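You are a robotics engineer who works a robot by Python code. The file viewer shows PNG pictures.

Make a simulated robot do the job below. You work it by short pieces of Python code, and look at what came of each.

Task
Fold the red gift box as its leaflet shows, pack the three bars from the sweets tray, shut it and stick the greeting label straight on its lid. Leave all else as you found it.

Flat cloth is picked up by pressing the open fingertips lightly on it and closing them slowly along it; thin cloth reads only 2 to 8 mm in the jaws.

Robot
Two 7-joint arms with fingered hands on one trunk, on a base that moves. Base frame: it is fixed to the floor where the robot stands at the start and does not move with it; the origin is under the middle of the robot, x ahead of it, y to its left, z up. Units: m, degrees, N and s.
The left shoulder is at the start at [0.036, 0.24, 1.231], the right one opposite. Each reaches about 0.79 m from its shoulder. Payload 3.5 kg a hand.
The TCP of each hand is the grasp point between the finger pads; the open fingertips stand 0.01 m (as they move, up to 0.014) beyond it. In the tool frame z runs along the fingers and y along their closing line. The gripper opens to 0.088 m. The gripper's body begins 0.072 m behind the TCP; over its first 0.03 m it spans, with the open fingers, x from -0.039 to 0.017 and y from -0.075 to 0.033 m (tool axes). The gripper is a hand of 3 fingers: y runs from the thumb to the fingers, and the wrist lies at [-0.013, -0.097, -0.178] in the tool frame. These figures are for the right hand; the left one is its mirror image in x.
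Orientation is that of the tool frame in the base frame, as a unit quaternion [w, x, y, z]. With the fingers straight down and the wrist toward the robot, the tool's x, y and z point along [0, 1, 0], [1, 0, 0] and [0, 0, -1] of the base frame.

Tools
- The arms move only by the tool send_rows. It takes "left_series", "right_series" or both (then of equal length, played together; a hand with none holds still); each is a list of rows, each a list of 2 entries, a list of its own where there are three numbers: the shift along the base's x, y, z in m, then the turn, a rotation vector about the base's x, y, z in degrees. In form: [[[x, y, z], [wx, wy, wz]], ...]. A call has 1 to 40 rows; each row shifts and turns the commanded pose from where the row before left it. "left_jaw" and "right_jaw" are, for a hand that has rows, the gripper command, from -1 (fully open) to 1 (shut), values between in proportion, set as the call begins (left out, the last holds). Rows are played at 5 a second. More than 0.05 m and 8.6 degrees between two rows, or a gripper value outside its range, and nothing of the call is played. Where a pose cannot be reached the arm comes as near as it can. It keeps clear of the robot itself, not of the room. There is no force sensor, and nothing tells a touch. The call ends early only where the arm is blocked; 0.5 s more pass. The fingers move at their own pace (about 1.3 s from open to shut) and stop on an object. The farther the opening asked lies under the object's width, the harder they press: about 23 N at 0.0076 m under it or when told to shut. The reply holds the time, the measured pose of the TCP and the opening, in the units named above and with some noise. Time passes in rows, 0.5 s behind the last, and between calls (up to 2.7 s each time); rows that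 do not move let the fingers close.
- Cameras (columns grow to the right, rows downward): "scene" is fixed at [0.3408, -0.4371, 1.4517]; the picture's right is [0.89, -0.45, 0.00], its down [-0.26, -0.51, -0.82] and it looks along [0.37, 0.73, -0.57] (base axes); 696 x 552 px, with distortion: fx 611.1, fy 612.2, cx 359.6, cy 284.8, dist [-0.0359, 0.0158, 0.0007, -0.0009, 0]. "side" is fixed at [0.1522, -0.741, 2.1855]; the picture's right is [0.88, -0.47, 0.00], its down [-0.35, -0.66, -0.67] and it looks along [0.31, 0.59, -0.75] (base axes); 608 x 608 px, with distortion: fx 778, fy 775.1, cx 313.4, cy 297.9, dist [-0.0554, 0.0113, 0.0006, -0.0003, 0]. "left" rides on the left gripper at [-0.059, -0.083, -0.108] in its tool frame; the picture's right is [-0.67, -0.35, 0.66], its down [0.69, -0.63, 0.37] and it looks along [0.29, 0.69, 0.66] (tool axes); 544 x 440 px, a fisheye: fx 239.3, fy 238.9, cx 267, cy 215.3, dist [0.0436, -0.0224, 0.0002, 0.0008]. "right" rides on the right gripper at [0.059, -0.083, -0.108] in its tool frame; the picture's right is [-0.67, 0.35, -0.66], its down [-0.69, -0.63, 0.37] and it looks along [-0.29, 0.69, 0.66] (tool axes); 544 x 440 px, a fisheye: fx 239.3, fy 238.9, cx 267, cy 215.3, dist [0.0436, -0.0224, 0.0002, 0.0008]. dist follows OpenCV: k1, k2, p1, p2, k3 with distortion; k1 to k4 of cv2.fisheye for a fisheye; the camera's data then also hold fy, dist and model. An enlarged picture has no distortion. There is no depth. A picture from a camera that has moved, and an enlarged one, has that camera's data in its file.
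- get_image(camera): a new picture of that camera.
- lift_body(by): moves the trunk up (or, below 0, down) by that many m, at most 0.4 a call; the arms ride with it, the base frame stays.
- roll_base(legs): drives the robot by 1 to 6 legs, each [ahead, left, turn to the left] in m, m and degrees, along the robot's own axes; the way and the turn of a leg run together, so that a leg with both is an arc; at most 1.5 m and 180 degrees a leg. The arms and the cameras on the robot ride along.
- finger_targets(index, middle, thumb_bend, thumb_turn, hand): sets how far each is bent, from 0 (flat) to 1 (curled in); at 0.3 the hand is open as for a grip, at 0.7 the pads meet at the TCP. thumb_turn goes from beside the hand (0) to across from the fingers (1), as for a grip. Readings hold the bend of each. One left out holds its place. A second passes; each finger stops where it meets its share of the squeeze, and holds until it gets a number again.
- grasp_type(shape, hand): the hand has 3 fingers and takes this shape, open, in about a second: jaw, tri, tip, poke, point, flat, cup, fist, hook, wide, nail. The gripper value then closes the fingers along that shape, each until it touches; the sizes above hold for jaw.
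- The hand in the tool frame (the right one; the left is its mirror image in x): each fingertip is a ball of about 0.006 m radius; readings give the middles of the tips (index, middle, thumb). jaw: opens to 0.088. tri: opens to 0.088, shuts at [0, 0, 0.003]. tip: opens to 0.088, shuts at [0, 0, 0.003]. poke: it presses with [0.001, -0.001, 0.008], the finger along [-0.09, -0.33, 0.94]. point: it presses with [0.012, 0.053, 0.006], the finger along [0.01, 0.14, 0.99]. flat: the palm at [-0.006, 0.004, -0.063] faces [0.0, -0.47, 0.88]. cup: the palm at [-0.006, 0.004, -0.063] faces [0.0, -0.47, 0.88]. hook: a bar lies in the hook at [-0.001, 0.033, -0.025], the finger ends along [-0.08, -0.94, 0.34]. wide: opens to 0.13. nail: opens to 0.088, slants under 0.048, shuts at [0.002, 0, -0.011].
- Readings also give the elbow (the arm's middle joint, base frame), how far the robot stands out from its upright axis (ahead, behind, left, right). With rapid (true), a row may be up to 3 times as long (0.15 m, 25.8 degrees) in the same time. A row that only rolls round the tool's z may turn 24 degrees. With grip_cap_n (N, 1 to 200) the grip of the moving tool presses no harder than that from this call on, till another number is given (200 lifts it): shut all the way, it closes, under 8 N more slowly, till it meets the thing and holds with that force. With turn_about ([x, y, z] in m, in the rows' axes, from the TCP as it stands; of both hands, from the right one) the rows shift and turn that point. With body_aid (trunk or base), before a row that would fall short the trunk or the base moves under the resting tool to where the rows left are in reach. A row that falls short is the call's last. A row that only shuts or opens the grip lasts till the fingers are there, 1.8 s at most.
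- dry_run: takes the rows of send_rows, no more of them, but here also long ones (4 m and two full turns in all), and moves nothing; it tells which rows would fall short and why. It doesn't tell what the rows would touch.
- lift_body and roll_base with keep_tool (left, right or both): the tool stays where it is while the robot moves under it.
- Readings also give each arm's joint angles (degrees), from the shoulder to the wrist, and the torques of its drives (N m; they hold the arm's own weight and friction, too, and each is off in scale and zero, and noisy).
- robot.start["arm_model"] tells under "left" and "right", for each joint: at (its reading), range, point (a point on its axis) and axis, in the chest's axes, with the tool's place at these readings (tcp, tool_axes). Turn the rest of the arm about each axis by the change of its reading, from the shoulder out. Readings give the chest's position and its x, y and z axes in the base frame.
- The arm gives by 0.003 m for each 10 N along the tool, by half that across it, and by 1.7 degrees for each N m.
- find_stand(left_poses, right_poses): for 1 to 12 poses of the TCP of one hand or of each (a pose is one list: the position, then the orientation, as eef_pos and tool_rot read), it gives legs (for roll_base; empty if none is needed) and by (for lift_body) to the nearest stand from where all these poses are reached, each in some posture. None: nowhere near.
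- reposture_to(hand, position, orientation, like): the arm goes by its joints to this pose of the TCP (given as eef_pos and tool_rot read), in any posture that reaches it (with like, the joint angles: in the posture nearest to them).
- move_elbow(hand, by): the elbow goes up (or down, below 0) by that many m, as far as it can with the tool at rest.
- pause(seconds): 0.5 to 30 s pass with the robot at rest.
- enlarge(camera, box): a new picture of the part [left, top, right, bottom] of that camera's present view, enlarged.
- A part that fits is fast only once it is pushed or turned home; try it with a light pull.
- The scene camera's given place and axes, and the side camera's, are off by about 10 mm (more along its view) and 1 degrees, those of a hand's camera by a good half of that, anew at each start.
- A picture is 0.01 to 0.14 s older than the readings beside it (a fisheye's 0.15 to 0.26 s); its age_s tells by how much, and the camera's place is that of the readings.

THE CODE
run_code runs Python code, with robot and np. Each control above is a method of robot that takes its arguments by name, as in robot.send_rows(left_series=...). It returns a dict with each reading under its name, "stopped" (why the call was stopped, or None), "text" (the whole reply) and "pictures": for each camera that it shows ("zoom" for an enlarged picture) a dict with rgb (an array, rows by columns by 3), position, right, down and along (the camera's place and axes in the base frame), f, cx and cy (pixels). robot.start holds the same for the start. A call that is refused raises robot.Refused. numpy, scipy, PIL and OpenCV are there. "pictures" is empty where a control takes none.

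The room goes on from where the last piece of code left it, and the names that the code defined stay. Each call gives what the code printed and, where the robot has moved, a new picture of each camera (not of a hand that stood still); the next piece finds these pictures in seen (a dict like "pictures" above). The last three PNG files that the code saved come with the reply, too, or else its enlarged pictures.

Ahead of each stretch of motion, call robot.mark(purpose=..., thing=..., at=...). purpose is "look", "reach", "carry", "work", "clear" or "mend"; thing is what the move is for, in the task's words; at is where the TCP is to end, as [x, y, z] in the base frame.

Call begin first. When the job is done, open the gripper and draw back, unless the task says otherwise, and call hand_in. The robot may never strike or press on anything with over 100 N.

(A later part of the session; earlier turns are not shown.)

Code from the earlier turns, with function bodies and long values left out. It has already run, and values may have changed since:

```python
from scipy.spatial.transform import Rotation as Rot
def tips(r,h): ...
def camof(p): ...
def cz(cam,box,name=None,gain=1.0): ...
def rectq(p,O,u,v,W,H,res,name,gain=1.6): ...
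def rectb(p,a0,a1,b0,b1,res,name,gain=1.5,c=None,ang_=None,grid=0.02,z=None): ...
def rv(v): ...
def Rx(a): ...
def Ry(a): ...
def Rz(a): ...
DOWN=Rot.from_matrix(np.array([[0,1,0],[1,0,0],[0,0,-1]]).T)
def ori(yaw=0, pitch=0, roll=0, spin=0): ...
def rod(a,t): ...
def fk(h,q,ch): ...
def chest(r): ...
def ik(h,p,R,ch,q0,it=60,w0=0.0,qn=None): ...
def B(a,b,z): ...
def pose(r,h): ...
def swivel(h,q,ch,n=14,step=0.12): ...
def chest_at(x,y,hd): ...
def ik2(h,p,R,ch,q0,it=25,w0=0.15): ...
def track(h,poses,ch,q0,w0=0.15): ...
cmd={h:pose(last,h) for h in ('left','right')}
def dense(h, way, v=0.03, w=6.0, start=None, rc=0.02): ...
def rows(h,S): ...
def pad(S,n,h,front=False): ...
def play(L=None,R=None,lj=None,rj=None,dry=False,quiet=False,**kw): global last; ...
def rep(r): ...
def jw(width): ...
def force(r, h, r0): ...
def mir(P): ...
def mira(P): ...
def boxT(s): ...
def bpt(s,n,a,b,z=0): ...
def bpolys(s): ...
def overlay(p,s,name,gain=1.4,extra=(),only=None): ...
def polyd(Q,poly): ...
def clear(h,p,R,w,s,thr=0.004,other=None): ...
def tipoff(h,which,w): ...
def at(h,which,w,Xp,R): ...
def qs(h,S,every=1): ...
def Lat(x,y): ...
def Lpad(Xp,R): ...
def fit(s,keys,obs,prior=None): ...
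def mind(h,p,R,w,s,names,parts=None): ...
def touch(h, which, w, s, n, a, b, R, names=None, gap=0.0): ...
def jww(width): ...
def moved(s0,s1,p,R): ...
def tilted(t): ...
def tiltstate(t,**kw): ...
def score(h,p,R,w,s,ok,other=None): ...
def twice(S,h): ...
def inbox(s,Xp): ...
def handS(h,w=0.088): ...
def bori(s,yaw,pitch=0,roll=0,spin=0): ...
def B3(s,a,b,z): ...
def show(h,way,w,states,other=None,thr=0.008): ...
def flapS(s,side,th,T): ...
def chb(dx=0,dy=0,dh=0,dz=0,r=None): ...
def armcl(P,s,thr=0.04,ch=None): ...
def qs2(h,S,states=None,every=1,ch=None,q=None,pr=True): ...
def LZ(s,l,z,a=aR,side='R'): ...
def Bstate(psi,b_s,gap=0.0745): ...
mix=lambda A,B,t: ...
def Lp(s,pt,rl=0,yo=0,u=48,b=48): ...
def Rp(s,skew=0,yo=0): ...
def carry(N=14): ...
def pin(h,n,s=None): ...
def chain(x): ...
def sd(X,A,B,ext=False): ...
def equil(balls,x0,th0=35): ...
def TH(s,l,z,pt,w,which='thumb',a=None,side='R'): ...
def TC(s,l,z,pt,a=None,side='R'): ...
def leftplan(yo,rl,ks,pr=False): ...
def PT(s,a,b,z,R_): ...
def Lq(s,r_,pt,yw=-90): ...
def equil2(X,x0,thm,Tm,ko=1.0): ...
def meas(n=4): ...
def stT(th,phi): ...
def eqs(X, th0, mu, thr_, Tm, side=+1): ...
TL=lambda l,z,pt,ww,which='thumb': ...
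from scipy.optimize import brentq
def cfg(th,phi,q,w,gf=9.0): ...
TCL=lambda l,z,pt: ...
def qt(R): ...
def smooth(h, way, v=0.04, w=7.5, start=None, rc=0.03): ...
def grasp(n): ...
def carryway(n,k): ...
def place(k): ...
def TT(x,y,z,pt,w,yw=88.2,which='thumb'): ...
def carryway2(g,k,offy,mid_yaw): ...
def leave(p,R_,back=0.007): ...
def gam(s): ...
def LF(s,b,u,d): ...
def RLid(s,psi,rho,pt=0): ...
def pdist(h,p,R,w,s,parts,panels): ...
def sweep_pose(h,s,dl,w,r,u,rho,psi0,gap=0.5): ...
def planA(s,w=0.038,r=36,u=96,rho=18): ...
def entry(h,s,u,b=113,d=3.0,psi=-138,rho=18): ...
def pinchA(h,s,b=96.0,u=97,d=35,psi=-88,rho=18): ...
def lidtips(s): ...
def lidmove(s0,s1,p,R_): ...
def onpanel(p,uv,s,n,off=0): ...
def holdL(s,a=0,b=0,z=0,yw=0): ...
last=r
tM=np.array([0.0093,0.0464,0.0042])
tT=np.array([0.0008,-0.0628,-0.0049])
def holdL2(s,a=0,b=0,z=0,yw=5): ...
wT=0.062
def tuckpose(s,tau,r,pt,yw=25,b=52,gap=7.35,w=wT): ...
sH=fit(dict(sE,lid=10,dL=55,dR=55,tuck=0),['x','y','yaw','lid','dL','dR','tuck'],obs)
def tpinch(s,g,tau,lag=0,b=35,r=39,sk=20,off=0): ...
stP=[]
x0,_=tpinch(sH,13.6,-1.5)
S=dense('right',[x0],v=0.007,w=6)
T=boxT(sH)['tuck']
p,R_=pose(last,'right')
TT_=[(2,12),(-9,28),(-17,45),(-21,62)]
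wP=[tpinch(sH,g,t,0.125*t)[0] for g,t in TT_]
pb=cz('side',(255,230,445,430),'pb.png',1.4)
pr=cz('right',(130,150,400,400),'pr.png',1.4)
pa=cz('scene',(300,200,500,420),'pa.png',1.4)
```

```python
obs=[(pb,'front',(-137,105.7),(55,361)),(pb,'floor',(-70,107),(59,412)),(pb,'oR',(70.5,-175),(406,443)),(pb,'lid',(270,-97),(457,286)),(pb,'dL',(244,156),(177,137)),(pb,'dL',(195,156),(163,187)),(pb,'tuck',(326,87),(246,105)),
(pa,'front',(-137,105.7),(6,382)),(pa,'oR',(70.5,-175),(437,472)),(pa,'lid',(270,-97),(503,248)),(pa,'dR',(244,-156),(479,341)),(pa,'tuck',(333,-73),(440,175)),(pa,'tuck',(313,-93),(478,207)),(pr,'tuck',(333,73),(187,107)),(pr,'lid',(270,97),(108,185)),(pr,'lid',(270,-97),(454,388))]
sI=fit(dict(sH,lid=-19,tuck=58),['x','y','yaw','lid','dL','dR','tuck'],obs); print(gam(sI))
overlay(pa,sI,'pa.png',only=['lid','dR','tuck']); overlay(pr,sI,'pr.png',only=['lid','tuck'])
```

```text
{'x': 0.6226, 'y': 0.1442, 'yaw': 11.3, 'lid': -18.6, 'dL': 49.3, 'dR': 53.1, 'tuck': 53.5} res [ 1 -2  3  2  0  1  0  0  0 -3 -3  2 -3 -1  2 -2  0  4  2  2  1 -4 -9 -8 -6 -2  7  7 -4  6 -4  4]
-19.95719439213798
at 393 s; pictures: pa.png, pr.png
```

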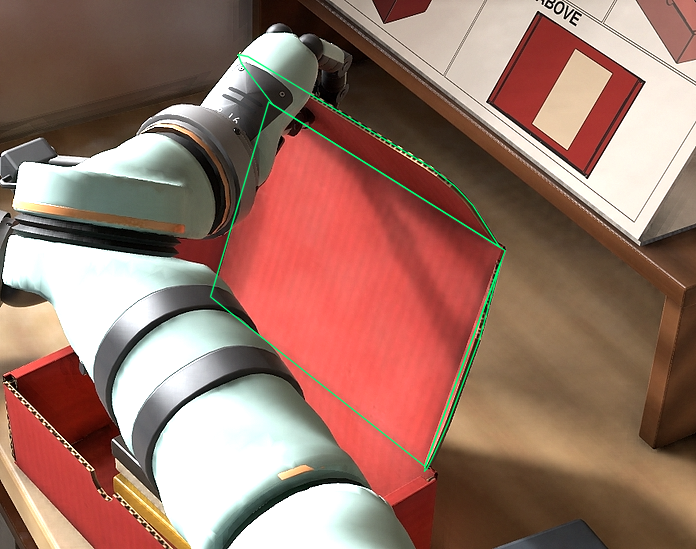

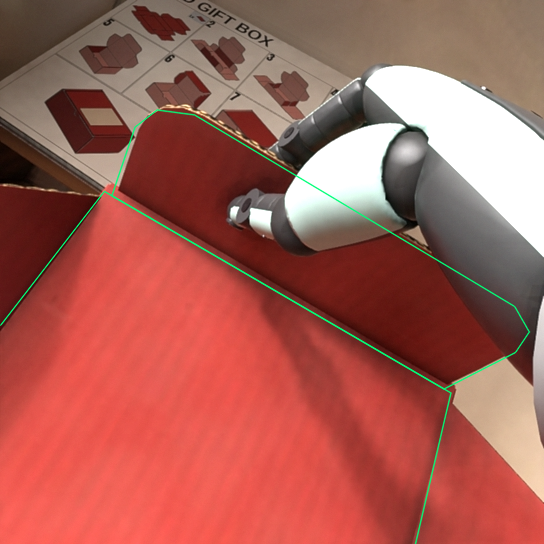

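```python
TT_=[(-23,65,18),(-27,77,20.5),(-30,88,23)]
wP=[tpinch(sI,*x) for x in TT_]
for x,st in wP: print(inbox(sI,x[0]),clear('right',*x,0.003,st,0.02,other=(*pose(last,'left'),0.088)))
S=dense('right',[x for x,st in wP],v=0.010,w=5); qs2('right',S,wP[-1][1],every=3)
d=play(R=S,dry=True)
if 'every row' in d['text']:
    r=play(R=S)
    pb=cz('side',(255,230,445,430),'pb.png',1.4)
    pr=cz('right',(100,150,400,420),'pr.png',1.4)
    pa=cz('scene',(300,200,500,420),'pa.png',1.4)
```

```text
[ 96.  35. 219.] {'index-tuck': 0, 'middle-tuck': 2, 'thumb-tuck': -1}
[101.  35. 212.] {'index-tuck': 0, 'middle-tuck': 2, 'thumb-tuck': -1}
[104.  35. 204.] {'wrist-front': 9, 'index-tuck': 0, 'middle-tuck': 2, 'thumb-tuck': -1, 'HANDS cam-thumb': 44}
2 [0.711 0.198 1.019] [ 45  13 -61  86 -42 -63 121] err 0.000 elb [ 0.48 -0.19  1.02] wr [0.54 0.09 1.01] {}
5 [0.716 0.199 1.009] [ 44  10 -62  73 -68 -64 140] err 0.000 elb [ 0.46 -0.18  1.01] wr [0.55 0.09 0.95] {}
6 [0.718 0.199 1.006] [ 44   8 -63  67 -74 -68 148] err 0.000 elb [ 0.46 -0.17  1.01] wr [0.56 0.09 0.94] {'front': 25}
7 rows; every row is in reach
right fingertips at the last pose, as now bent (base frame): [[0.72, 0.206, 1.011], [0.726, 0.194, 1.009], [0.719, 0.201, 1.001]]
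left p [0.639  0.2314 0.8685] err mm [-0.7  0.3  1.1] deg [-0.2 -0.3 -0.2] w 0.1164 elb [0.2175, 0.3711, 0.9616] q [ 13  24 -16  80 113 -41  19]
right p [0.7174 0.1989 1.0048] err mm [-0.3 -0.  -1. ] deg [-0.2  0.5  0.3] w 0.0 elb [0.4916, -0.173, 1.033] q [ 51  12 -75  70 -58 -78 151]
at 395 s; pictures: scene, right, side, pb.png, pr.png, pa.png
```

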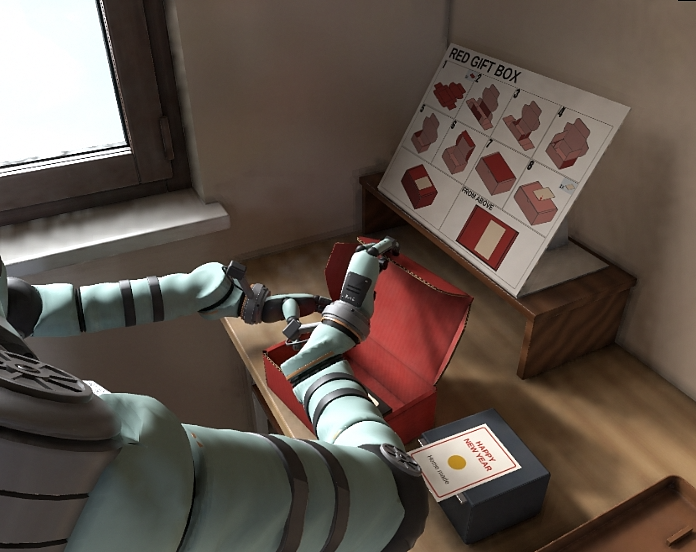

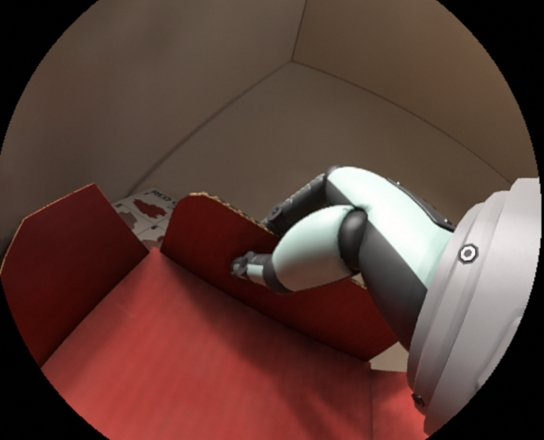

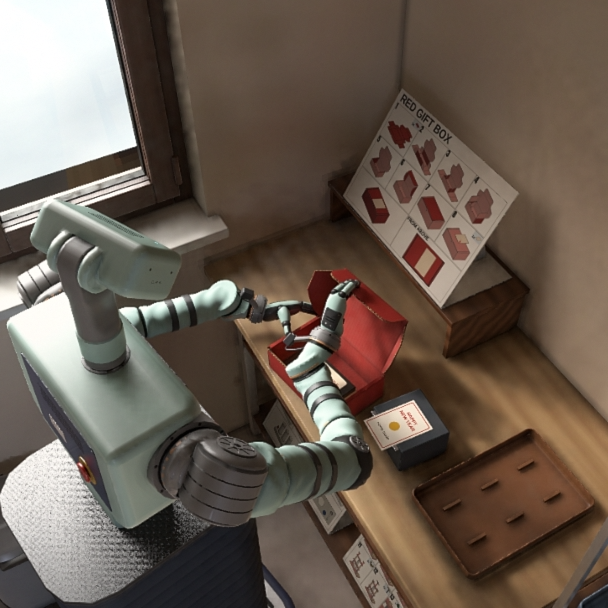

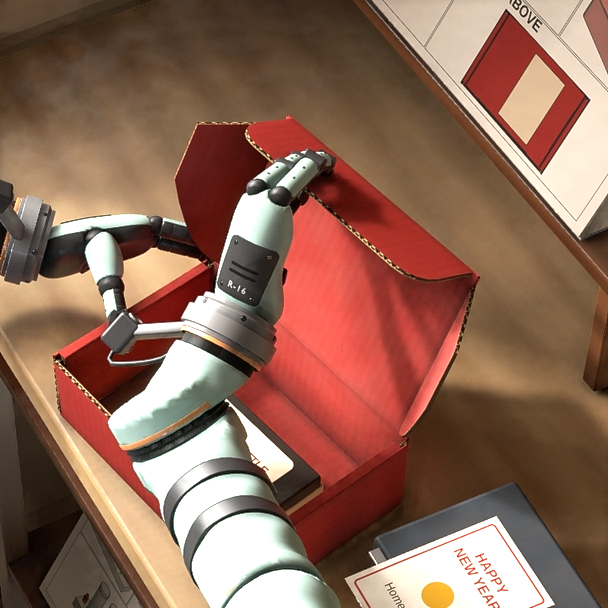

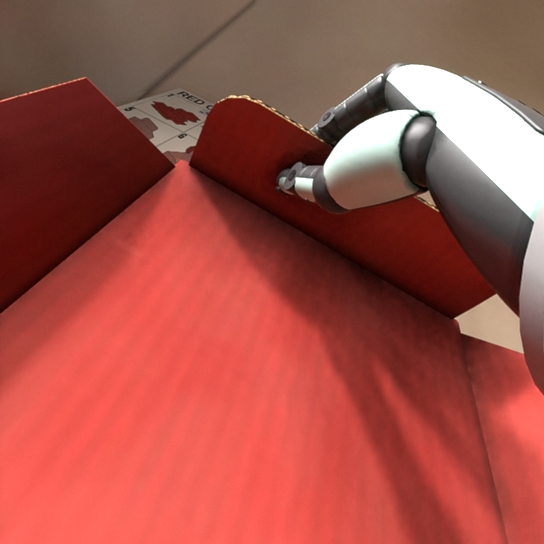

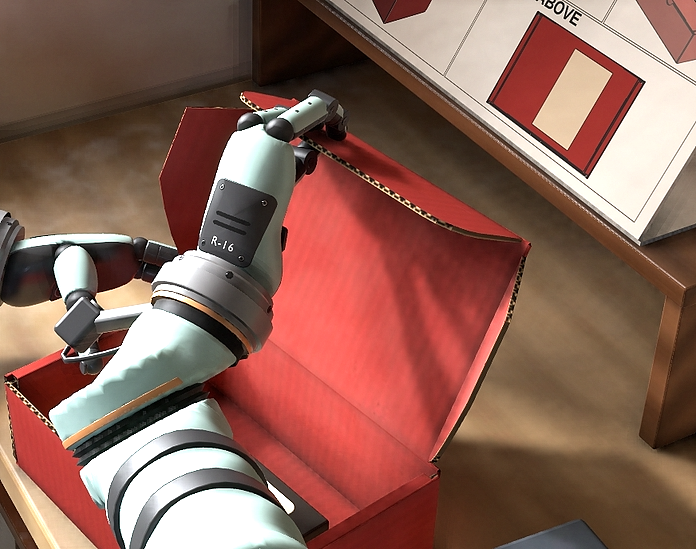

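```python
obs=[(pb,'front',(-137,105.7),(56,361)),(pb,'floor',(-70,107),(60,412)),(pb,'oR',(70.5,-175),(407,441)),(pb,'lid',(270,-97),(477,277)),(pb,'lid',(270,97),(289,118)),(pb,'dL',(244,156),(198,123)),(pb,'dL',(195,156),(175,179)),(pb,'tuck',(333,-73),(402,271)),(pb,'tuck',(313,-93),(430,282)),(pb,'tuck',(326,87),(246,132)),
(pa,'front',(-137,105.7),(7,381)),(pa,'oR',(70.5,-175),(440,470)),(pa,'lid',(270,-97),(529,245)),(pa,'dR',(244,-156),(509,319)),(pa,'tuck',(333,-73),(430,218)),(pa,'tuck',(326,87),(241,96)),(pa,'dL',(244,156),(187,109)),(pa,'dL',(195,156),(161,180))]
sJ=fit(dict(sI,lid=-29,tuck=86),['x','y','yaw','lid','dL','dR','tuck'],obs); print(gam(sJ))
```

```text
{'x': 0.6236, 'y': 0.1447, 'yaw': 11.8, 'lid': -28.5, 'dL': 52.3, 'dR': 53.6, 'tuck': 91.2} res [ 1 -2  2  2  0  0  3  1  0 -1  0  0 -2  1 -5 -3  6  0 -1 -1  1 -1 -1  4  2  3  0 -1 -2  0 -1  1  1 -2 -4 -1]
-29.841491051820228
at 395 s; pictures: none, as the robot has not moved
```

```python
_handS_std=handS
def handS(h,w=0.088):
    if w!=0.111: return _handS_std(h,w)
    Cc,rr,nn=_handS_std(h,0.081); Cc=Cc.copy()
    ch={'index':[(-0.005,0.026,-0.067),(-0.006,0.048,-0.036),(-0.007,0.059,-0.017),(-0.0075,0.0655,-0.005)],'thumb':[(-0.005,-0.026,-0.075),(0,-0.042,-0.043),(0.0005,-0.055,-0.020),(0.0008,-0.0628,-0.0049)]}
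    for n,c in ch.items():
        c=np.array(c); Cc[nn==n]=np.concatenate([np.linspace(a,b,5) for a,b in zip(c[:-1],c[1:])])
    return Cc,rr,nn
WS=0.111
def frame(v,z):
    v=v/np.linalg.norm(v); z=z-v*(z@v); z/=np.linalg.norm(z); return np.c_[np.cross(v,z),v,z]
def two_tip(tA,tB,PA,PB,zpref):
    R_=Rot.from_matrix(frame(PB-PA,np.array(zpref,float))@frame(tB-tA,np.array([0,0,1.])).T); return (PA-R_.apply(tA),R_)
def stt(s,g,dl=None,tau=None):
    o=dict(s,lid=g+90-s['back'])
    if dl is not None: o['dL']=o['dR']=dl
    if tau is not None: o['tuck']=tau
    return o
def Lflap(s,r=46,gap=7.35,am=81,bm=84,zm=50):
    Pm=B3(s,am,bm,zm); D=np.linalg.norm(tM-tT)
    u=brentq(lambda u:np.linalg.norm(bpt(s,'dL',137+u,97+r,-gap)-Pm)-D,40,130)
    Pt=bpt(s,'dL',137+u,97+r,-gap); eb=Rz(s['yaw']).apply([0,1,0])
    return two_tip(tT,tM,Pt,Pm,-eb),u
def Rflap(s,u=97,r=44,gap=7.35,w=0.068,rt=33,R_=None):
    Pt=bpt(s,'dR',137+u,-97-r,-gap); eb=Rz(s['yaw']).apply([0,1,0])
    if R_ is not None: return at('right','thumb',w,Pt,R_)
    tA=tipoff('right','thumb',w); tB=tipoff('right','fingers',w); D=np.linalg.norm(tA-tB)
    def mk(x):
        b=brentq(lambda b:np.linalg.norm(bpt(s,'tuck',270+rt,b,-x)-Pt)-D,-100,0)
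        return two_tip(tA,tB,Pt,bpt(s,'tuck',270+rt,b,-x),eb)
    x=brentq(lambda x:pdist('right',*mk(x),w,s,['index','middle'],['tuck']),6.5,16); return mk(x)
s0=stt(sJ,-10,52,50)
for g,dl in [(-10,52),(-8,75),(-6,93),(15,93),(35,93),(50,92),(57,90)]:
    st=stt(sJ,g,dl,50+max(g,0)*0.2); (p,R_),u=Lflap(st)
    print('L',g,dl,round(u),inbox(sJ,p+R_.apply(tT)),np.round(Rz(-sJ['yaw']).apply(R_.apply([0,0,1])),2),clear('left',p,R_,WS,st,0.007))
st=stt(sJ,-6,93,50); p,R_=Rflap(st); print(inbox(sJ,p+R_.apply(tipoff('right','fingers',0.068))),np.round(Rz(-sJ['yaw']).apply(R_.apply([0,0,1])),2),clear('right',p,R_,0.068,st,0.01))
RRc=R_
for g,dl in [(-10,52),(-8,75)]:
    st=stt(sJ,g,dl,50); p,R_=Rflap(st,R_=RRc); print('R',g,dl,clear('right',p,R_,0.068,st,0.012))
WR=[]
for g,dl in [(-6,93),(15,93),(35,93),(50,92),(57,90)]:
    st=stt(sJ,g,dl,50+max(g,0)*0.2); p,R_=Rflap(st); WR.append((p,R_)); print('R',g,dl,inbox(sJ,p),clear('right',p,R_,0.068,st,0.03))
```

```text
L -10 52 73 [ 52. 131. 145.] [-0.1  -0.94  0.34] {'middle-back': 4, 'middle-eBL': 6, 'thumb-dL': 0, 'middle-oL': 6}
L -8 75 73 [ 39. 116. 146.] [-0.09 -0.98  0.19] {'middle-back': 4, 'middle-eBL': 6, 'thumb-dL': 0, 'middle-oL': 6}
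L -6 93 74 [ 32. 102. 147.] [-0.04 -1.    0.07] {'middle-back': 4, 'middle-eBL': 5, 'thumb-dL': 0, 'middle-oL': 5}
L 15 93 75 [  6. 102. 129.] [-0.06 -1.    0.06] {'middle-back': 4, 'middle-eBL': 6, 'thumb-dL': 0, 'middle-oL': 6}
L 35 93 78 [-12. 102. 105.] [-0.07 -1.    0.04] {'middle-back': 4, 'thumb-dL': 0}
L 50 92 81 [-22. 103.  85.] [-0.08 -1.    0.03] {'middle-back': 4, 'thumb-dL': 0}
L 57 90 83 [-24. 104.  75.] [-0.1  -0.99  0.02] {'middle-back': 4, 'thumb-eFL': 5, 'thumb-dL': 0, 'thumb-oL': -1, 'thumb-sL': -1, 'thumb-iL': 0}
[ 69. -61. 231.] [-0.23  0.86 -0.45] {'thumb-dR': 0, 'index-tuck': 0, 'middle-tuck': 5}
R -10 52 {'thumb-dR': 0, 'index-tuck': 7}
R -8 75 {'thumb-dR': 0, 'index-tuck': 1, 'middle-tuck': 7}
R -6 93 [ 52. -84. 202.] {'middle-lid': 22, 'thumb-dR': 0, 'index-tuck': 0, 'middle-tuck': 5}
R 15 93 [  5. -83. 186.] {'middle-lid': 21, 'thumb-dR': 0, 'index-tuck': 0, 'middle-tuck': 4}
R 35 93 [-32. -81. 155.] {'middle-lid': 21, 'thumb-dR': 0, 'index-tuck': 0, 'middle-tuck': 4}
R 50 92 [-51. -80. 125.] {'thumb-eFR': 25, 'middle-lid': 21, 'thumb-dR': 0, 'index-tuck': 0, 'middle-tuck': 3, 'thumb-oR': 21, 'thumb-sR': 21, 'thumb-iR': 21, 'cam-label': 25}
R 57 90 [-56. -81. 109.] {'thumb-eFR': 12, 'middle-lid': 21, 'thumb-dR': 0, 'index-tuck': 0, 'middle-tuck': 3, 'thumb-oR': 9, 'thumb-sR': 9, 'thumb-iR': 9, 'wrist-disp': 27, 'cam-label': 24, 'wrist-label': 23}
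at 395 s; pictures: none, as the robot has not moved
```

```python
wR_=0.078
def Lthumb(s,a,b,z,am=81,bm=85,zm=50):
    Pm=B3(s,am,bm,zm); v=B3(s,a,b,z)-Pm; Pt=Pm+v/np.linalg.norm(v)*np.linalg.norm(tM-tT); return two_tip(tT,tM,Pt,Pm,-Rz(s['yaw']).apply([0,1,0]))
U=dense('right',[tpinch(sJ,*x)[0] for x in [(-25,76,13),(-19,63,7),(-13,52,3)]],v=0.012,w=6.5)
p,R_=U[-1]; zt=R_.apply([0,0,1]); eb=Rz(sJ['yaw']).apply([0,1,0])
RRc=Rflap(stt(sJ,-6,93,50),w=wR_)[1]
preR=Rflap(stt(sJ,-10,52,50),w=wR_,gap=24,R_=RRc); preR=(preR[0]-eb*0.008,preR[1])
print(np.degrees((RRc*R_.inv()).magnitude()))
wayR=[(p-zt*0.042,R_),(B3(sJ,25,-60,295),mix(R_,RRc,0.35)),(B3(sJ,55,-140,270),mix(R_,RRc,0.8)),preR]
SR=[(p,R_)]*3+smooth('right',wayR,v=0.03,w=8,rc=0.025,start=(p,R_))
wayL=[Lthumb(sJ,-29,86,79,79),Lthumb(sJ,-28,124,82),Lthumb(sJ,2,143,120),Lthumb(sJ,52,146,146)]
SL=smooth('left',wayL,v=0.012,w=6,rc=0.005); SL=pad(SL,len(SR),'left',front=True)
print(len(U),len(SR),len(SL))
for g in [-14,-8,0]:
    st=stt(sJ,g,52,50)
    print(g,[(i,c) for i,c in enumerate([clear('right',p_,R2,0.03 if i<9 else wR_,st,0.006) for i,(p_,R2) in enumerate(SR)]) if c and i>4])
    print(g,[(i,c) for i,c in enumerate([clear('left',p_,R2,WS,st,0.003) for i,(p_,R2) in enumerate(SL)]) if c and i>len(SL)-16])
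WR=[Rflap(stt(sJ,g,dl,50+max(g,0)*0.2),w=wR_) for g,dl in [(-6,93),(15,93),(35,93),(50,92),(57,90)]]
print(clear('right',*WR[-1],wR_,stt(sJ,57,90,61),0.04))
qs2('right',U+SR+WR,stt(sJ,20,90,55),every=3)
qs2('left',SL+[Lflap(stt(sJ,g,93))[0] for g in [-6,15,35,48]],stt(sJ,20,90,55),every=3)
```

```text
75.84013162942445
7 16 16
-14 [(15, {'index-tuck': 6})]
-14 [(1, {'middle-back': 2, 'middle-oL': 3, 'thumb-oL': -1, 'thumb-sL': -1, 'thumb-iL': 0}), (2, {'middle-back': 3, 'thumb-oL': 1, 'thumb-sL': 1, 'thumb-iL': 2}), (13, {'thumb-dL': 1})]
-8 []
-8 [(1, {'middle-back': 2, 'middle-oL': 3, 'thumb-oL': -1, 'thumb-sL': -1, 'thumb-iL': 0}), (2, {'middle-back': 3, 'thumb-oL': 1, 'thumb-sL': 1, 'thumb-iL': 2}), (12, {'thumb-dL': 0})]
0 [(5, {'thumb-tuck': 3})]
0 [(1, {'middle-back': 2, 'middle-oL': 3, 'thumb-oL': -1, 'thumb-sL': -1, 'thumb-iL': 0}), (2, {'middle-back': 3, 'thumb-oL': 1, 'thumb-sL': 1, 'thumb-iL': 2}), (11, {'thumb-dL': -1})]
{'thumb-front': 30, 'thumb-eFR': 12, 'index-lid': 33, 'middle-lid': 21, 'thumb-lid': 32, 'thumb-dR': 0, 'index-tuck': 0, 'middle-tuck': 3, 'palm-tuck': 33, 'thumb-tuck': 25, 'thumb-oR': 9, 'thumb-sR': 9, 'thumb-iR': 9, 'cam-label': 39}
2 [0.711 0.199 1.015] [ 45  13 -62  84 -45 -63 125] err 0.000 elb [ 0.48 -0.19  1.02] wr [0.54 0.09 1.  ] {'tuck': 17}
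5 [0.697 0.196 1.026] [ 41  10 -50  96 -19 -64  97] err 0.000 elb [ 0.46 -0.18  1.  ] wr [0.53 0.09 1.06] {}
8 [0.691 0.195 1.03 ] [ 39   7 -45  98 -10 -67  88] err 0.000 elb [ 0.45 -0.17  1.  ] wr [0.53 0.09 1.09] {}
11 [0.67  0.17  1.059] [ 36   8 -43 109  -5 -74  83] err 0.000 elb [ 0.44 -0.18  0.99] wr [0.51 0.06 1.12] {}
14 [0.662 0.105 1.09 ] [ 38  34 -38 121  26 -51  70] err 0.000 elb [ 0.48 -0.31  1.03] wr [ 0.55 -0.06  1.14] {}
17 [0.686 0.051 1.083] [ 70  65 -80 105  50  14  47] err 0.000 elb [ 0.52 -0.38  1.22] wr [ 0.65 -0.14  1.13] {}
20 [0.717 0.028 1.042] [ 75  52 -93  69   5  64  67] err 0.000 elb [ 0.56 -0.32  1.21] wr [ 0.76 -0.17  1.08] {}
23 [0.691 0.082 1.004] [ 69  39 -83  58 -11  72  70] err 0.000 elb [ 0.56 -0.27  1.15] wr [ 0.76 -0.11  1.03] {}
26 [0.589 0.063 0.927] [ 44  51 -69  97 -23  36  24] err 0.000 elb [ 0.49 -0.37  1.09] wr [ 0.61 -0.13  0.98] {}
27 [0.583 0.061 0.911] [ 40  50 -67  98 -25  34  16] err 0.000 elb [ 0.48 -0.37  1.08] wr [ 0.6  -0.13  0.97] {}
2 [0.641 0.24  0.87 ] [ 17  21 -12  67 131 -55  13] err 0.000 elb [0.24 0.36 0.96] wr [0.51 0.4  0.87] {'table': 34}
5 [0.644 0.253 0.872] [ 30  21 -11  44 144 -82  19] err 0.000 elb [0.31 0.37 0.99] wr [0.56 0.44 0.87] {'table': 26}
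8 [0.652 0.259 0.881] [ 38  21  -9  31 144 -95  37] err 0.000 elb [0.35 0.36 1.02] wr [0.58 0.45 0.88] {'table': 35}
11 [0.662 0.264 0.887] [  48   19   -1   13  138 -106   52] err 0.000 elb [0.39 0.35 1.05] wr [0.6  0.46 0.88] {}
14 [0.673 0.267 0.891] [  51   18    8   11  128 -109   71] err 0.004 elb [0.39 0.36 1.06] wr [0.6  0.46 0.89] {}
17 [0.657 0.246 0.89 ] [ 51  16  13   9 116 -95  38] err 0.039 elb [0.4  0.35 1.06] wr [0.61 0.44 0.89] {}
19 [0.643 0.243 0.874] [ 46  14  23   9 123 -96   5] err 0.033 elb [0.38 0.34 1.04] wr [0.57 0.43 0.84] {'table': -2}
at 395 s; pictures: none, as the robot has not moved
```

```python
def Rflap(s,u=101,r=44,gap=7.35,w=0.076,rt=24,R_=None):
    Pt=bpt(s,'dR',137+u,-97-r,-gap)
    if R_ is not None: return at('right','thumb',w,Pt,R_)
    tA=tipoff('right','thumb',w); tB=tipoff('right','fingers',w); D=np.linalg.norm(tA-tB)
    def mk(x):
        b=brentq(lambda b:np.linalg.norm(bpt(s,'tuck',270+rt,b,-x)-Pt)-D,-100,0)
        return two_tip(tA,tB,Pt,bpt(s,'tuck',270+rt,b,-x),[0,0,-1])
    x=brentq(lambda x:pdist('right',*mk(x),w,s,['index','middle'],['tuck']),6.5,19); return mk(x)
wR_=0.076
RRc=Rflap(stt(sJ,-6,93,50))[1]
preR=Rflap(stt(sJ,-10,52,50),gap=24,R_=RRc); preR=(preR[0]-eb*0.008+[0,0,0.004],preR[1])
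print(np.degrees((RRc*U[-1][1].inv()).magnitude()))
p,R_=U[-1]; zt=R_.apply([0,0,1]); Rv=bori(sJ,35,22,5)
wayR=[(p-zt*0.042,R_),(B3(sJ,25,-50,298),mix(R_,Rv,0.8)),(B3(sJ,58,-135,272),mix(Rv,RRc,0.7)),preR]
SR=[(p,R_)]*3+smooth('right',wayR,v=0.03,w=8,rc=0.025,start=(p,R_))
wayL=[Lthumb(sJ,-29,86,79,79,88),Lthumb(sJ,-28,130,82,81,128),Lthumb(sJ,-5,153,112,82,158),Lthumb(sJ,52,151,146,82,160)]
SL=smooth('left',wayL,v=0.013,w=6,rc=0.008); SL=pad(SL,len(SR),'left',front=True)
print(len(U),len(SR),len(SL))
for g in [-14,-8,0]:
    st=stt(sJ,g,52,50)
    print(g,[(i,c) for i,c in enumerate([clear('right',p_,R2,0.03 if i<9 else wR_,st,0.006) for i,(p_,R2) in enumerate(SR)]) if c and i>4])
    print(g,[(i,c) for i,c in enumerate([clear('left',p_,R2,WS,st,0.003) for i,(p_,R2) in enumerate(SL)]) if c and i>5])
G=[(-6,93),(15,93),(35,93),(50,92),(57,90)]
WR=[Rflap(stt(sJ,g,dl,50+max(g,0)*0.2)) for g,dl in G]
for (g,dl),x in zip(G,WR): print(g,inbox(sJ,x[0]+x[1].apply(tipoff('right','fingers',wR_))),clear('right',*x,wR_,stt(sJ,g,dl,50+max(g,0)*0.2),0.012))
qs2('right',U+SR+[preR]+WR,stt(sJ,20,90,55),every=2)
qs2('left',SL+[Lflap(stt(sJ,g,93),bm=bm)[0] for g,bm in [(-6,112),(15,106),(35,98),(48,90)]],stt(sJ,20,90,55),every=2)
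```

```text
47.96204364215388
7 15 15
-14 []
-14 []
-8 []
-8 []
0 [(5, {'thumb-tuck': 4})]
0 []
-6 [ 76. -43. 226.] {'thumb-dR': 0, 'index-tuck': 0, 'middle-tuck': 9}
15 [ 18. -40. 215.] {'thumb-dR': 0, 'index-tuck': 0, 'middle-tuck': 5}
35 [-30. -36. 184.] {'middle-lid': 11, 'thumb-dR': 0, 'index-tuck': 0, 'middle-tuck': 0}
50 [-57. -37. 154.] {'middle-lid': 12, 'thumb-dR': 0, 'index-tuck': 4, 'middle-tuck': 0}
57 [-67. -39. 138.] {'middle-lid': 11, 'thumb-dR': 0, 'index-tuck': 6, 'middle-tuck': 0, 'thumb-oR': 11, 'thumb-sR': 11, 'thumb-iR': 11}
1 [0.713 0.199 1.012] [ 48  13 -67  80 -51 -67 134] err 0.000 elb [ 0.48 -0.19  1.02] wr [0.55 0.09 0.98] {'tuck': 22}
3 [0.707 0.198 1.019] [ 43  13 -58  89 -37 -61 114] err 0.000 elb [ 0.47 -0.19  1.01] wr [0.54 0.09 1.02] {'tuck': 21}
5 [0.697 0.196 1.026] [ 41  10 -50  96 -19 -64  97] err 0.000 elb [ 0.46 -0.18  1.  ] wr [0.53 0.09 1.06] {}
7 [0.691 0.195 1.03 ] [ 40   8 -46  98 -10 -68  89] err 0.000 elb [ 0.45 -0.18  1.  ] wr [0.53 0.09 1.09] {}
9 [0.691 0.195 1.03 ] [ 39   7 -45  98 -10 -67  88] err 0.000 elb [ 0.45 -0.17  0.99] wr [0.53 0.09 1.09] {}
11 [0.67  0.172 1.059] [ 36   8 -43 108  -5 -74  83] err 0.000 elb [ 0.44 -0.18  0.99] wr [0.51 0.06 1.11] {}
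13 [0.663 0.138 1.08 ] [ 40  17 -37 117  23 -81  71] err 0.000 elb [ 0.47 -0.22  1.01] wr [0.53 0.01 1.16] {}
15 [0.664 0.095 1.096] [ 47  32 -34 120  51 -82  63] err 0.000 elb [ 0.51 -0.28  1.06] wr [ 0.56 -0.04  1.21] {}
17 [0.693 0.048 1.082] [ 45  48 -35 115  63 -51  35] err 0.000 elb [ 0.5  -0.36  1.1 ] wr [ 0.61 -0.11  1.18] {}
19 [0.719 0.032 1.044] [ 45  52 -42 104  84 -31  -2] err 0.000 elb [ 0.5  -0.37  1.11] wr [ 0.66 -0.14  1.14] {}
21 [0.733 0.043 1.006] [ 42  45 -40  94 101 -31 -28] err 0.000 elb [ 0.49 -0.35  1.08] wr [ 0.68 -0.13  1.09] {}
23 [0.692 0.084 1.004] [ 43  44 -46 101  76 -26  -5] err 0.000 elb [ 0.5  -0.34  1.08] wr [ 0.64 -0.09  1.09] {}
25 [0.611 0.07  0.959] [ 38  35 -38  84 142 -70 -62] err 0.000 elb [ 0.48 -0.31  1.04] wr [ 0.68 -0.11  1.03] {}
27 [0.587 0.062 0.916] [ 44  28 -42  70 149 -95 -63] err 0.000 elb [ 0.5  -0.27  1.04] wr [ 0.71 -0.08  1.  ] {}
1 [0.639 0.241 0.87 ] [ 13  21 -12  75 124 -44  13] err 0.000 elb [0.22 0.36 0.95] wr [0.49 0.38 0.88] {}
3 [0.636 0.266 0.87 ] [ 14  23 -11  72 128 -49  14] err 0.000 elb [0.22 0.37 0.96] wr [0.49 0.41 0.88] {}
5 [0.635 0.288 0.875] [ 15  29 -14  74 126 -47  25] err 0.000 elb [0.22 0.4  0.97] wr [0.49 0.43 0.9 ] {}
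7 [0.638 0.305 0.883] [ 17  39 -22  79 120 -42  45] err 0.000 elb [0.22 0.44 1.  ] wr [0.5  0.44 0.93] {}
9 [0.645 0.309 0.888] [ 23  45 -30  80 117 -43  65] err 0.000 elb [0.24 0.46 1.03] wr [0.52 0.45 0.96] {}
11 [0.653 0.31  0.893] [ 30  49 -36  78 117 -49  82] err 0.000 elb [0.26 0.47 1.06] wr [0.54 0.45 0.99] {}
13 [0.661 0.312 0.897] [ 37  49 -41  74 120 -59  96] err 0.000 elb [0.29 0.48 1.07] wr [0.57 0.46 1.01] {}
15 [0.665 0.264 0.897] [ 35  47 -42  81 107 -49  99] err 0.000 elb [0.29 0.47 1.06] wr [0.56 0.4  1.  ] {}
17 [0.646 0.251 0.881] [ 18  31 -22  77 120 -43  40] err 0.000 elb [0.23 0.41 0.98] wr [0.51 0.4  0.92] {}
18 [0.642 0.246 0.874] [ 18  24 -14  69 129 -54  21] err 0.000 elb [0.24 0.38 0.97] wr [0.52 0.4  0.89] {}
at 395 s; pictures: none, as the robot has not moved
```

```python
import inspect, time
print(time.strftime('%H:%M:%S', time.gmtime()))
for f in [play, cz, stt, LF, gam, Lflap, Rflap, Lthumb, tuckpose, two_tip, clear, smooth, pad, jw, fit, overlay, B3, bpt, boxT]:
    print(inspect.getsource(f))
print(sJ)
print('U',np.round(np.array(U),3).tolist())
```

```text
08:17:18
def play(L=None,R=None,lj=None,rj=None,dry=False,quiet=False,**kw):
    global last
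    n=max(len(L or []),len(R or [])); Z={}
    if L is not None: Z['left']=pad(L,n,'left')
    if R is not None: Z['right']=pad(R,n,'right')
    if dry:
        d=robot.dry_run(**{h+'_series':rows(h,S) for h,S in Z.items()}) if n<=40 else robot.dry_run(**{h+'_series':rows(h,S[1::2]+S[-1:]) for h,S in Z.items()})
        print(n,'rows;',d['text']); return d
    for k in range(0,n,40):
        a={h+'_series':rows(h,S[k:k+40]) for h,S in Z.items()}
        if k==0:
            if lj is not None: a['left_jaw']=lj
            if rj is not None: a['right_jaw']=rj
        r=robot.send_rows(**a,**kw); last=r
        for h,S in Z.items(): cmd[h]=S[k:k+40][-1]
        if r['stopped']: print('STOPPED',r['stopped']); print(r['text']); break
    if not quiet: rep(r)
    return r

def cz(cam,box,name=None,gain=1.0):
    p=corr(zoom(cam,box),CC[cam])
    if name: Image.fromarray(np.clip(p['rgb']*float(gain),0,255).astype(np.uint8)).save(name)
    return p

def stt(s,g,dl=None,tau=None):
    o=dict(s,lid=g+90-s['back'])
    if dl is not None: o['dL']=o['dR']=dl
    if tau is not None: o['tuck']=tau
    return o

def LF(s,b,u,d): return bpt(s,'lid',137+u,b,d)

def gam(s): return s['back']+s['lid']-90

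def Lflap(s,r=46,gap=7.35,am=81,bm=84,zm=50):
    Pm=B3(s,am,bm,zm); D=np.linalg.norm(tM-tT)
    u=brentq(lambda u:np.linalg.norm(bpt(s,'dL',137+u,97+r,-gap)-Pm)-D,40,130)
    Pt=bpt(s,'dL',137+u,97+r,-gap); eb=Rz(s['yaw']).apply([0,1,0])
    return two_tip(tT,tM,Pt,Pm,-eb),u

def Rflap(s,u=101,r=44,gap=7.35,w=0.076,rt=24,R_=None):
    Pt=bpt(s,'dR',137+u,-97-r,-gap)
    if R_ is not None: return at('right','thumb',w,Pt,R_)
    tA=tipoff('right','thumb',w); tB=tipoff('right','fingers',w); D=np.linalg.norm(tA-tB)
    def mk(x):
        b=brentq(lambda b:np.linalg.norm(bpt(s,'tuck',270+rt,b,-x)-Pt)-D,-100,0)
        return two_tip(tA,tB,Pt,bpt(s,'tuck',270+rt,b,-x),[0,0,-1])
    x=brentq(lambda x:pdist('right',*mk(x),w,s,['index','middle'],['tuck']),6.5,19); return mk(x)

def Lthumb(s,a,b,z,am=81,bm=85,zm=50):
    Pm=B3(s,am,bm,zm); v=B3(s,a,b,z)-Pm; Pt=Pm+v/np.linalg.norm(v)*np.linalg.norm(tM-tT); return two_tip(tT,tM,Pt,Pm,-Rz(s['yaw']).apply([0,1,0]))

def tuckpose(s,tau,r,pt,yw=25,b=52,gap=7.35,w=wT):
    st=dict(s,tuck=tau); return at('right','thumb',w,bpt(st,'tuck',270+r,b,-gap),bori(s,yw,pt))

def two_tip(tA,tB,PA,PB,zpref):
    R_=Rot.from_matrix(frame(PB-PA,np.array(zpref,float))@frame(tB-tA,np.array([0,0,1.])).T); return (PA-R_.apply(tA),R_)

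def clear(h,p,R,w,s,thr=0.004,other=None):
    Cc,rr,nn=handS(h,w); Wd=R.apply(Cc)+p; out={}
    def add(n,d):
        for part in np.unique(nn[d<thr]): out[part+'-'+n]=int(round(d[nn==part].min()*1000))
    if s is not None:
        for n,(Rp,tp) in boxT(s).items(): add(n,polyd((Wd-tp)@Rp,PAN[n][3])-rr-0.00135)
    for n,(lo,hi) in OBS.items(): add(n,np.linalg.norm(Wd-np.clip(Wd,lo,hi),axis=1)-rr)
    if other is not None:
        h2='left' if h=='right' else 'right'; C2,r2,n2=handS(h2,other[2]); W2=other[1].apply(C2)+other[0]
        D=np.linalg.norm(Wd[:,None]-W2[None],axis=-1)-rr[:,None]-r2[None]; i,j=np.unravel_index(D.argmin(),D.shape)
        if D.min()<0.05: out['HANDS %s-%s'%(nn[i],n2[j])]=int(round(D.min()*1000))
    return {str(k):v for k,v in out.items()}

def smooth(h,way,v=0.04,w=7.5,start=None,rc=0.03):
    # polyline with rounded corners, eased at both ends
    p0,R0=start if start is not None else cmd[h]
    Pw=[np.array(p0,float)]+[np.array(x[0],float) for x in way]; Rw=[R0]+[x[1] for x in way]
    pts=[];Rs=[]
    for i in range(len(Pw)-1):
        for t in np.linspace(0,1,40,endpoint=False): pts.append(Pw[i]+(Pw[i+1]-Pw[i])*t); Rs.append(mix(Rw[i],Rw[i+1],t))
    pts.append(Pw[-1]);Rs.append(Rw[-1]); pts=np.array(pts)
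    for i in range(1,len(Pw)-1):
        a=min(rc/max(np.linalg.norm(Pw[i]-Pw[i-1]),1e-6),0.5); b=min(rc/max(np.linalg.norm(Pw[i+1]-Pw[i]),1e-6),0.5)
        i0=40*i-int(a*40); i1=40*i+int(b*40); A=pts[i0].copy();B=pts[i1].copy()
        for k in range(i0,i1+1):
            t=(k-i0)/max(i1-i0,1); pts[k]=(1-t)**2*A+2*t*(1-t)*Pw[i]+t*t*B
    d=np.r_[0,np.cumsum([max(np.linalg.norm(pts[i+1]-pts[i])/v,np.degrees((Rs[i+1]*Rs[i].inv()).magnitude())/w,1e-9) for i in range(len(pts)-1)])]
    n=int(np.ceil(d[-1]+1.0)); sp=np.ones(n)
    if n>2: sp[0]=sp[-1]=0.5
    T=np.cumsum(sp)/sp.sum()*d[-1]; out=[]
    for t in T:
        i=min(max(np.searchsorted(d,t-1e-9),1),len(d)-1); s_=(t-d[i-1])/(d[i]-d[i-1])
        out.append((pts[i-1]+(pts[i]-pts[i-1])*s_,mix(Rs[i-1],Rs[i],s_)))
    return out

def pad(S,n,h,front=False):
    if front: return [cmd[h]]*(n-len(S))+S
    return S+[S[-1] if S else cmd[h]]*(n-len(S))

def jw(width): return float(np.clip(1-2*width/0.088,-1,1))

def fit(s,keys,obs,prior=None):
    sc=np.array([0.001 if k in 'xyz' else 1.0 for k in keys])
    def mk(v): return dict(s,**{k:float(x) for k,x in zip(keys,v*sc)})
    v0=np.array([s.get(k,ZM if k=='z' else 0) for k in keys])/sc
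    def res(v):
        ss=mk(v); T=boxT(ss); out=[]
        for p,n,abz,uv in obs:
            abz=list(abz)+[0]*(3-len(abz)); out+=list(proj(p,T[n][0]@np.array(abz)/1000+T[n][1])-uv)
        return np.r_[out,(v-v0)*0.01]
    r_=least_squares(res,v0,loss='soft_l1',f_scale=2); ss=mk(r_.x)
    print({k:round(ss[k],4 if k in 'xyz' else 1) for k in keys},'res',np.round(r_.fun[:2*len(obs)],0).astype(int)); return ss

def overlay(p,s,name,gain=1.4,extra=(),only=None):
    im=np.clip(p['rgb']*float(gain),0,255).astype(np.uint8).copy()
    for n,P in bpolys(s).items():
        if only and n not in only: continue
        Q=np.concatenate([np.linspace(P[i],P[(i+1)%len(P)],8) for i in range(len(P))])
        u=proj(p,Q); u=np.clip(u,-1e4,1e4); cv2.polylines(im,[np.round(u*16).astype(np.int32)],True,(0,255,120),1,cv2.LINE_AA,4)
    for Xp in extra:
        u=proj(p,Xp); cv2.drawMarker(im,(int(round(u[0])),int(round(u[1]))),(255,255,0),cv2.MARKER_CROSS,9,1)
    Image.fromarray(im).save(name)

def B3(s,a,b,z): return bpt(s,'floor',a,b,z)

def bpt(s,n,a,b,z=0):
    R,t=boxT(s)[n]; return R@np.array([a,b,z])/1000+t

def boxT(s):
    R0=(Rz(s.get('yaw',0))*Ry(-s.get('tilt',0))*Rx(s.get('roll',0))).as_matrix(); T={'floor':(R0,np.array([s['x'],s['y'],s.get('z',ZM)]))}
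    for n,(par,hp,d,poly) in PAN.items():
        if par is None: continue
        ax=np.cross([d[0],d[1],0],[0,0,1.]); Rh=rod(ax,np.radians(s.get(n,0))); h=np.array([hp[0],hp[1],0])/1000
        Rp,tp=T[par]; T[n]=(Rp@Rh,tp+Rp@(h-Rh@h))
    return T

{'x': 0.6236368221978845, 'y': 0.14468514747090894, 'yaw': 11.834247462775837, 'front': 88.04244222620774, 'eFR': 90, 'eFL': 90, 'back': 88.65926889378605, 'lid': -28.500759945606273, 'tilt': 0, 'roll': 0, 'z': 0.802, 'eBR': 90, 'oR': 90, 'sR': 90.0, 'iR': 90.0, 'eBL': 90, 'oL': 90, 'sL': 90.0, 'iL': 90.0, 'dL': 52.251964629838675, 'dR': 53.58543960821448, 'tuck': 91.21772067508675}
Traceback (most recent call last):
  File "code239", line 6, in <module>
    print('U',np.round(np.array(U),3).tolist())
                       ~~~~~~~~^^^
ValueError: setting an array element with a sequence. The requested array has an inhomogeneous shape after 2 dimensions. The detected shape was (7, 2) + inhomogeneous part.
at 395 s; pictures: none, as the robot has not moved
```

```python
for nm,S in (('U',U),('SR',SR),('SL',SL)):
    print(nm)
    for p,R in S: print(np.round(inbox(sJ,p),0), np.round(R.as_rotvec(degrees=True),0))
play(L=pad([],7,'left')+SL,R=U+SR,dry=True)
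p1=cz('side',(245,250,425,440),'a.png',1.3); p2=cz('scene',(240,195,490,490),'b.png',1.3)
```

```text
U
[101.  34. 207.] [ 63. 103.  85.]
[ 99.  35. 210.] [ 68. 108.  82.]
[ 97.  35. 213.] [ 72. 112.  79.]
[ 93.  35. 217.] [ 77. 116.  76.]
[ 88.  35. 220.] [ 81. 120.  72.]
[ 83.  35. 224.] [ 86. 124.  68.]
[ 76.  35. 228.] [ 90. 128.  64.]
SR
[ 76.  35. 228.] [ 90. 128.  64.]
[ 76.  35. 228.] [ 90. 128.  64.]
[ 76.  35. 228.] [ 90. 128.  64.]
[ 67.  30. 238.] [ 90. 128.  64.]
[ 51.  17. 257.] [ 90. 128.  64.]
[ 44.   4. 267.] [ 86. 134.  59.]
[ 37. -15. 278.] [ 81. 142.  53.]
[ 31. -35. 289.] [ 76. 149.  46.]
[ 29. -57. 294.] [ 69. 156.  41.]
[ 38. -83. 288.] [ 59. 158.  44.]
[  48. -109.  280.] [ 49. 161.  46.]
[  58. -129.  268.] [ 39. 163.  48.]
[  70. -129.  242.] [ 35. 162.  50.]
[  81. -125.  217.] [ 31. 162.  52.]
[  86. -122.  204.] [ 29. 162.  53.]
SL
[34. 83. 66.] [ 56.  88. -61.]
[35. 91. 68.] [ 51.  84. -63.]
[ 36. 104.  68.] [ 51.  84. -65.]
[ 37. 116.  68.] [ 51.  84. -65.]
[ 38. 129.  69.] [ 51.  85. -67.]
[ 41. 138.  73.] [ 47.  89. -70.]
[ 43. 146.  77.] [ 42.  93. -73.]
[ 47. 154.  81.] [ 38.  98. -76.]
[ 51. 156.  84.] [ 34. 102. -79.]
[ 55. 156.  86.] [ 29. 105. -83.]
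[ 59. 156.  88.] [ 25. 109. -86.]
[ 63. 156.  91.] [ 20. 113. -90.]
[ 67. 156.  93.] [ 15. 116. -93.]
[ 71. 156.  95.] [ 10. 120. -96.]
[ 73. 156.  97.] [  8. 122. -98.]
22 rows; every row is in reach
left fingertips at the last pose, as now bent (base frame): [[0.691, 0.34, 0.84], [0.671, 0.32, 0.853], [0.639, 0.302, 0.954]]
right fingertips at the last pose, as now bent (base frame): [[0.731, 0.051, 1.005], [0.745, 0.044, 1.005], [0.732, 0.041, 0.999]]
at 395 s; pictures: scene, side, a.png, b.png
```

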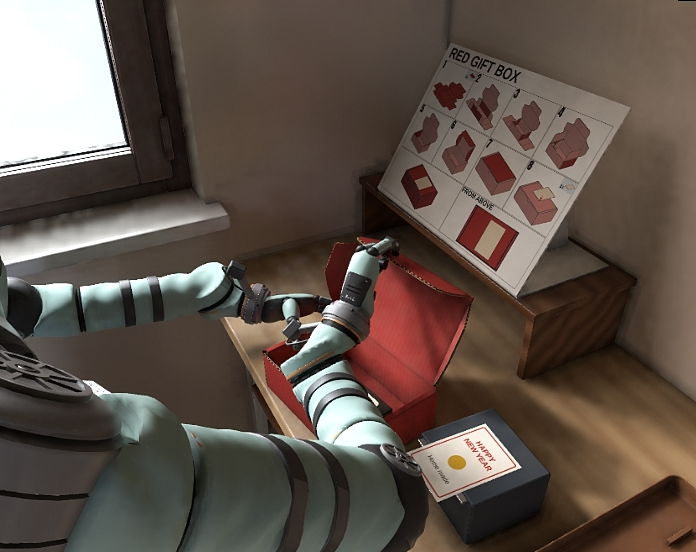

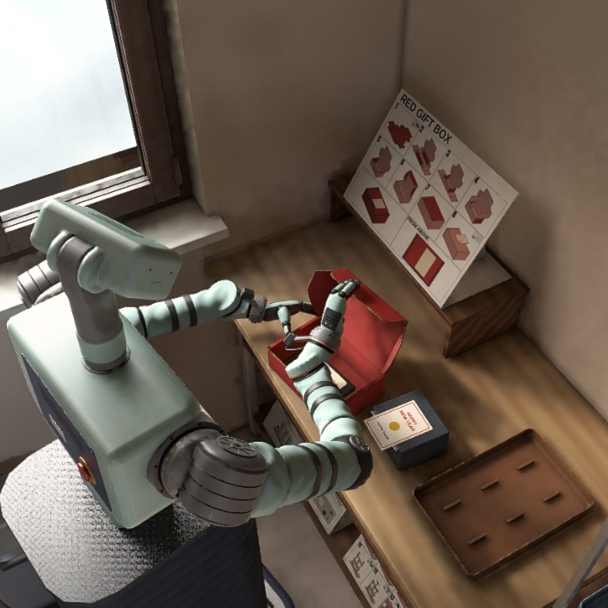

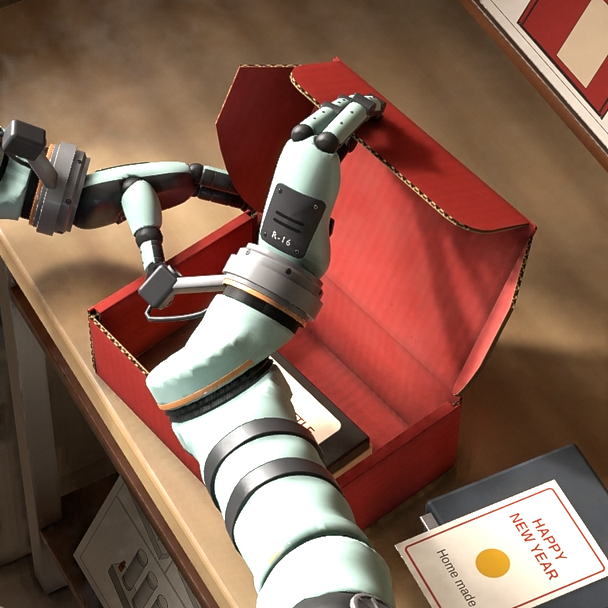

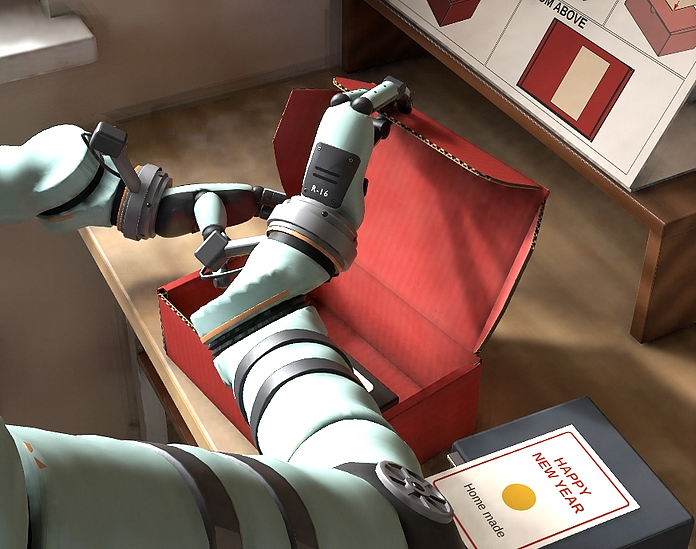

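```python
robot.mark(purpose='work',thing='red gift box: tuck flap',at=U[-1][0].tolist())
play(R=U,quiet=True)
robot.mark(purpose='reach',thing='red gift box: dust flaps',at=SR[-1][0].tolist())
r=play(L=SL[:9],R=SR[:9],rj=jw(0.03),quiet=True)
if not r['stopped']:
    r=play(L=SL[9:],R=SR[9:],rj=jw(wR_))
p1=cz('side',(245,250,425,440),'a.png',1.3); p2=cz('scene',(240,195,490,490),'b.png',1.3)
```

```text
left p [0.6631 0.3134 0.9   ] err mm [-0.4  0.9  1.4] deg [ 0.1 -0.4  0.4] w 0.1161 elb [0.2936, 0.4776, 1.0811] q [ 38  50 -42  74 121 -60 100]
right p [0.7336 0.0413 1.0056] err mm [ 0.5 -1.5  0.1] deg [-0.3 -0.   0.1] w 0.0767 elb [0.543, -0.3496, 1.2273] q [ 77  59 -94  95  59  14  18]
at 401 s; pictures: scene, right, left, side, a.png, b.png
```

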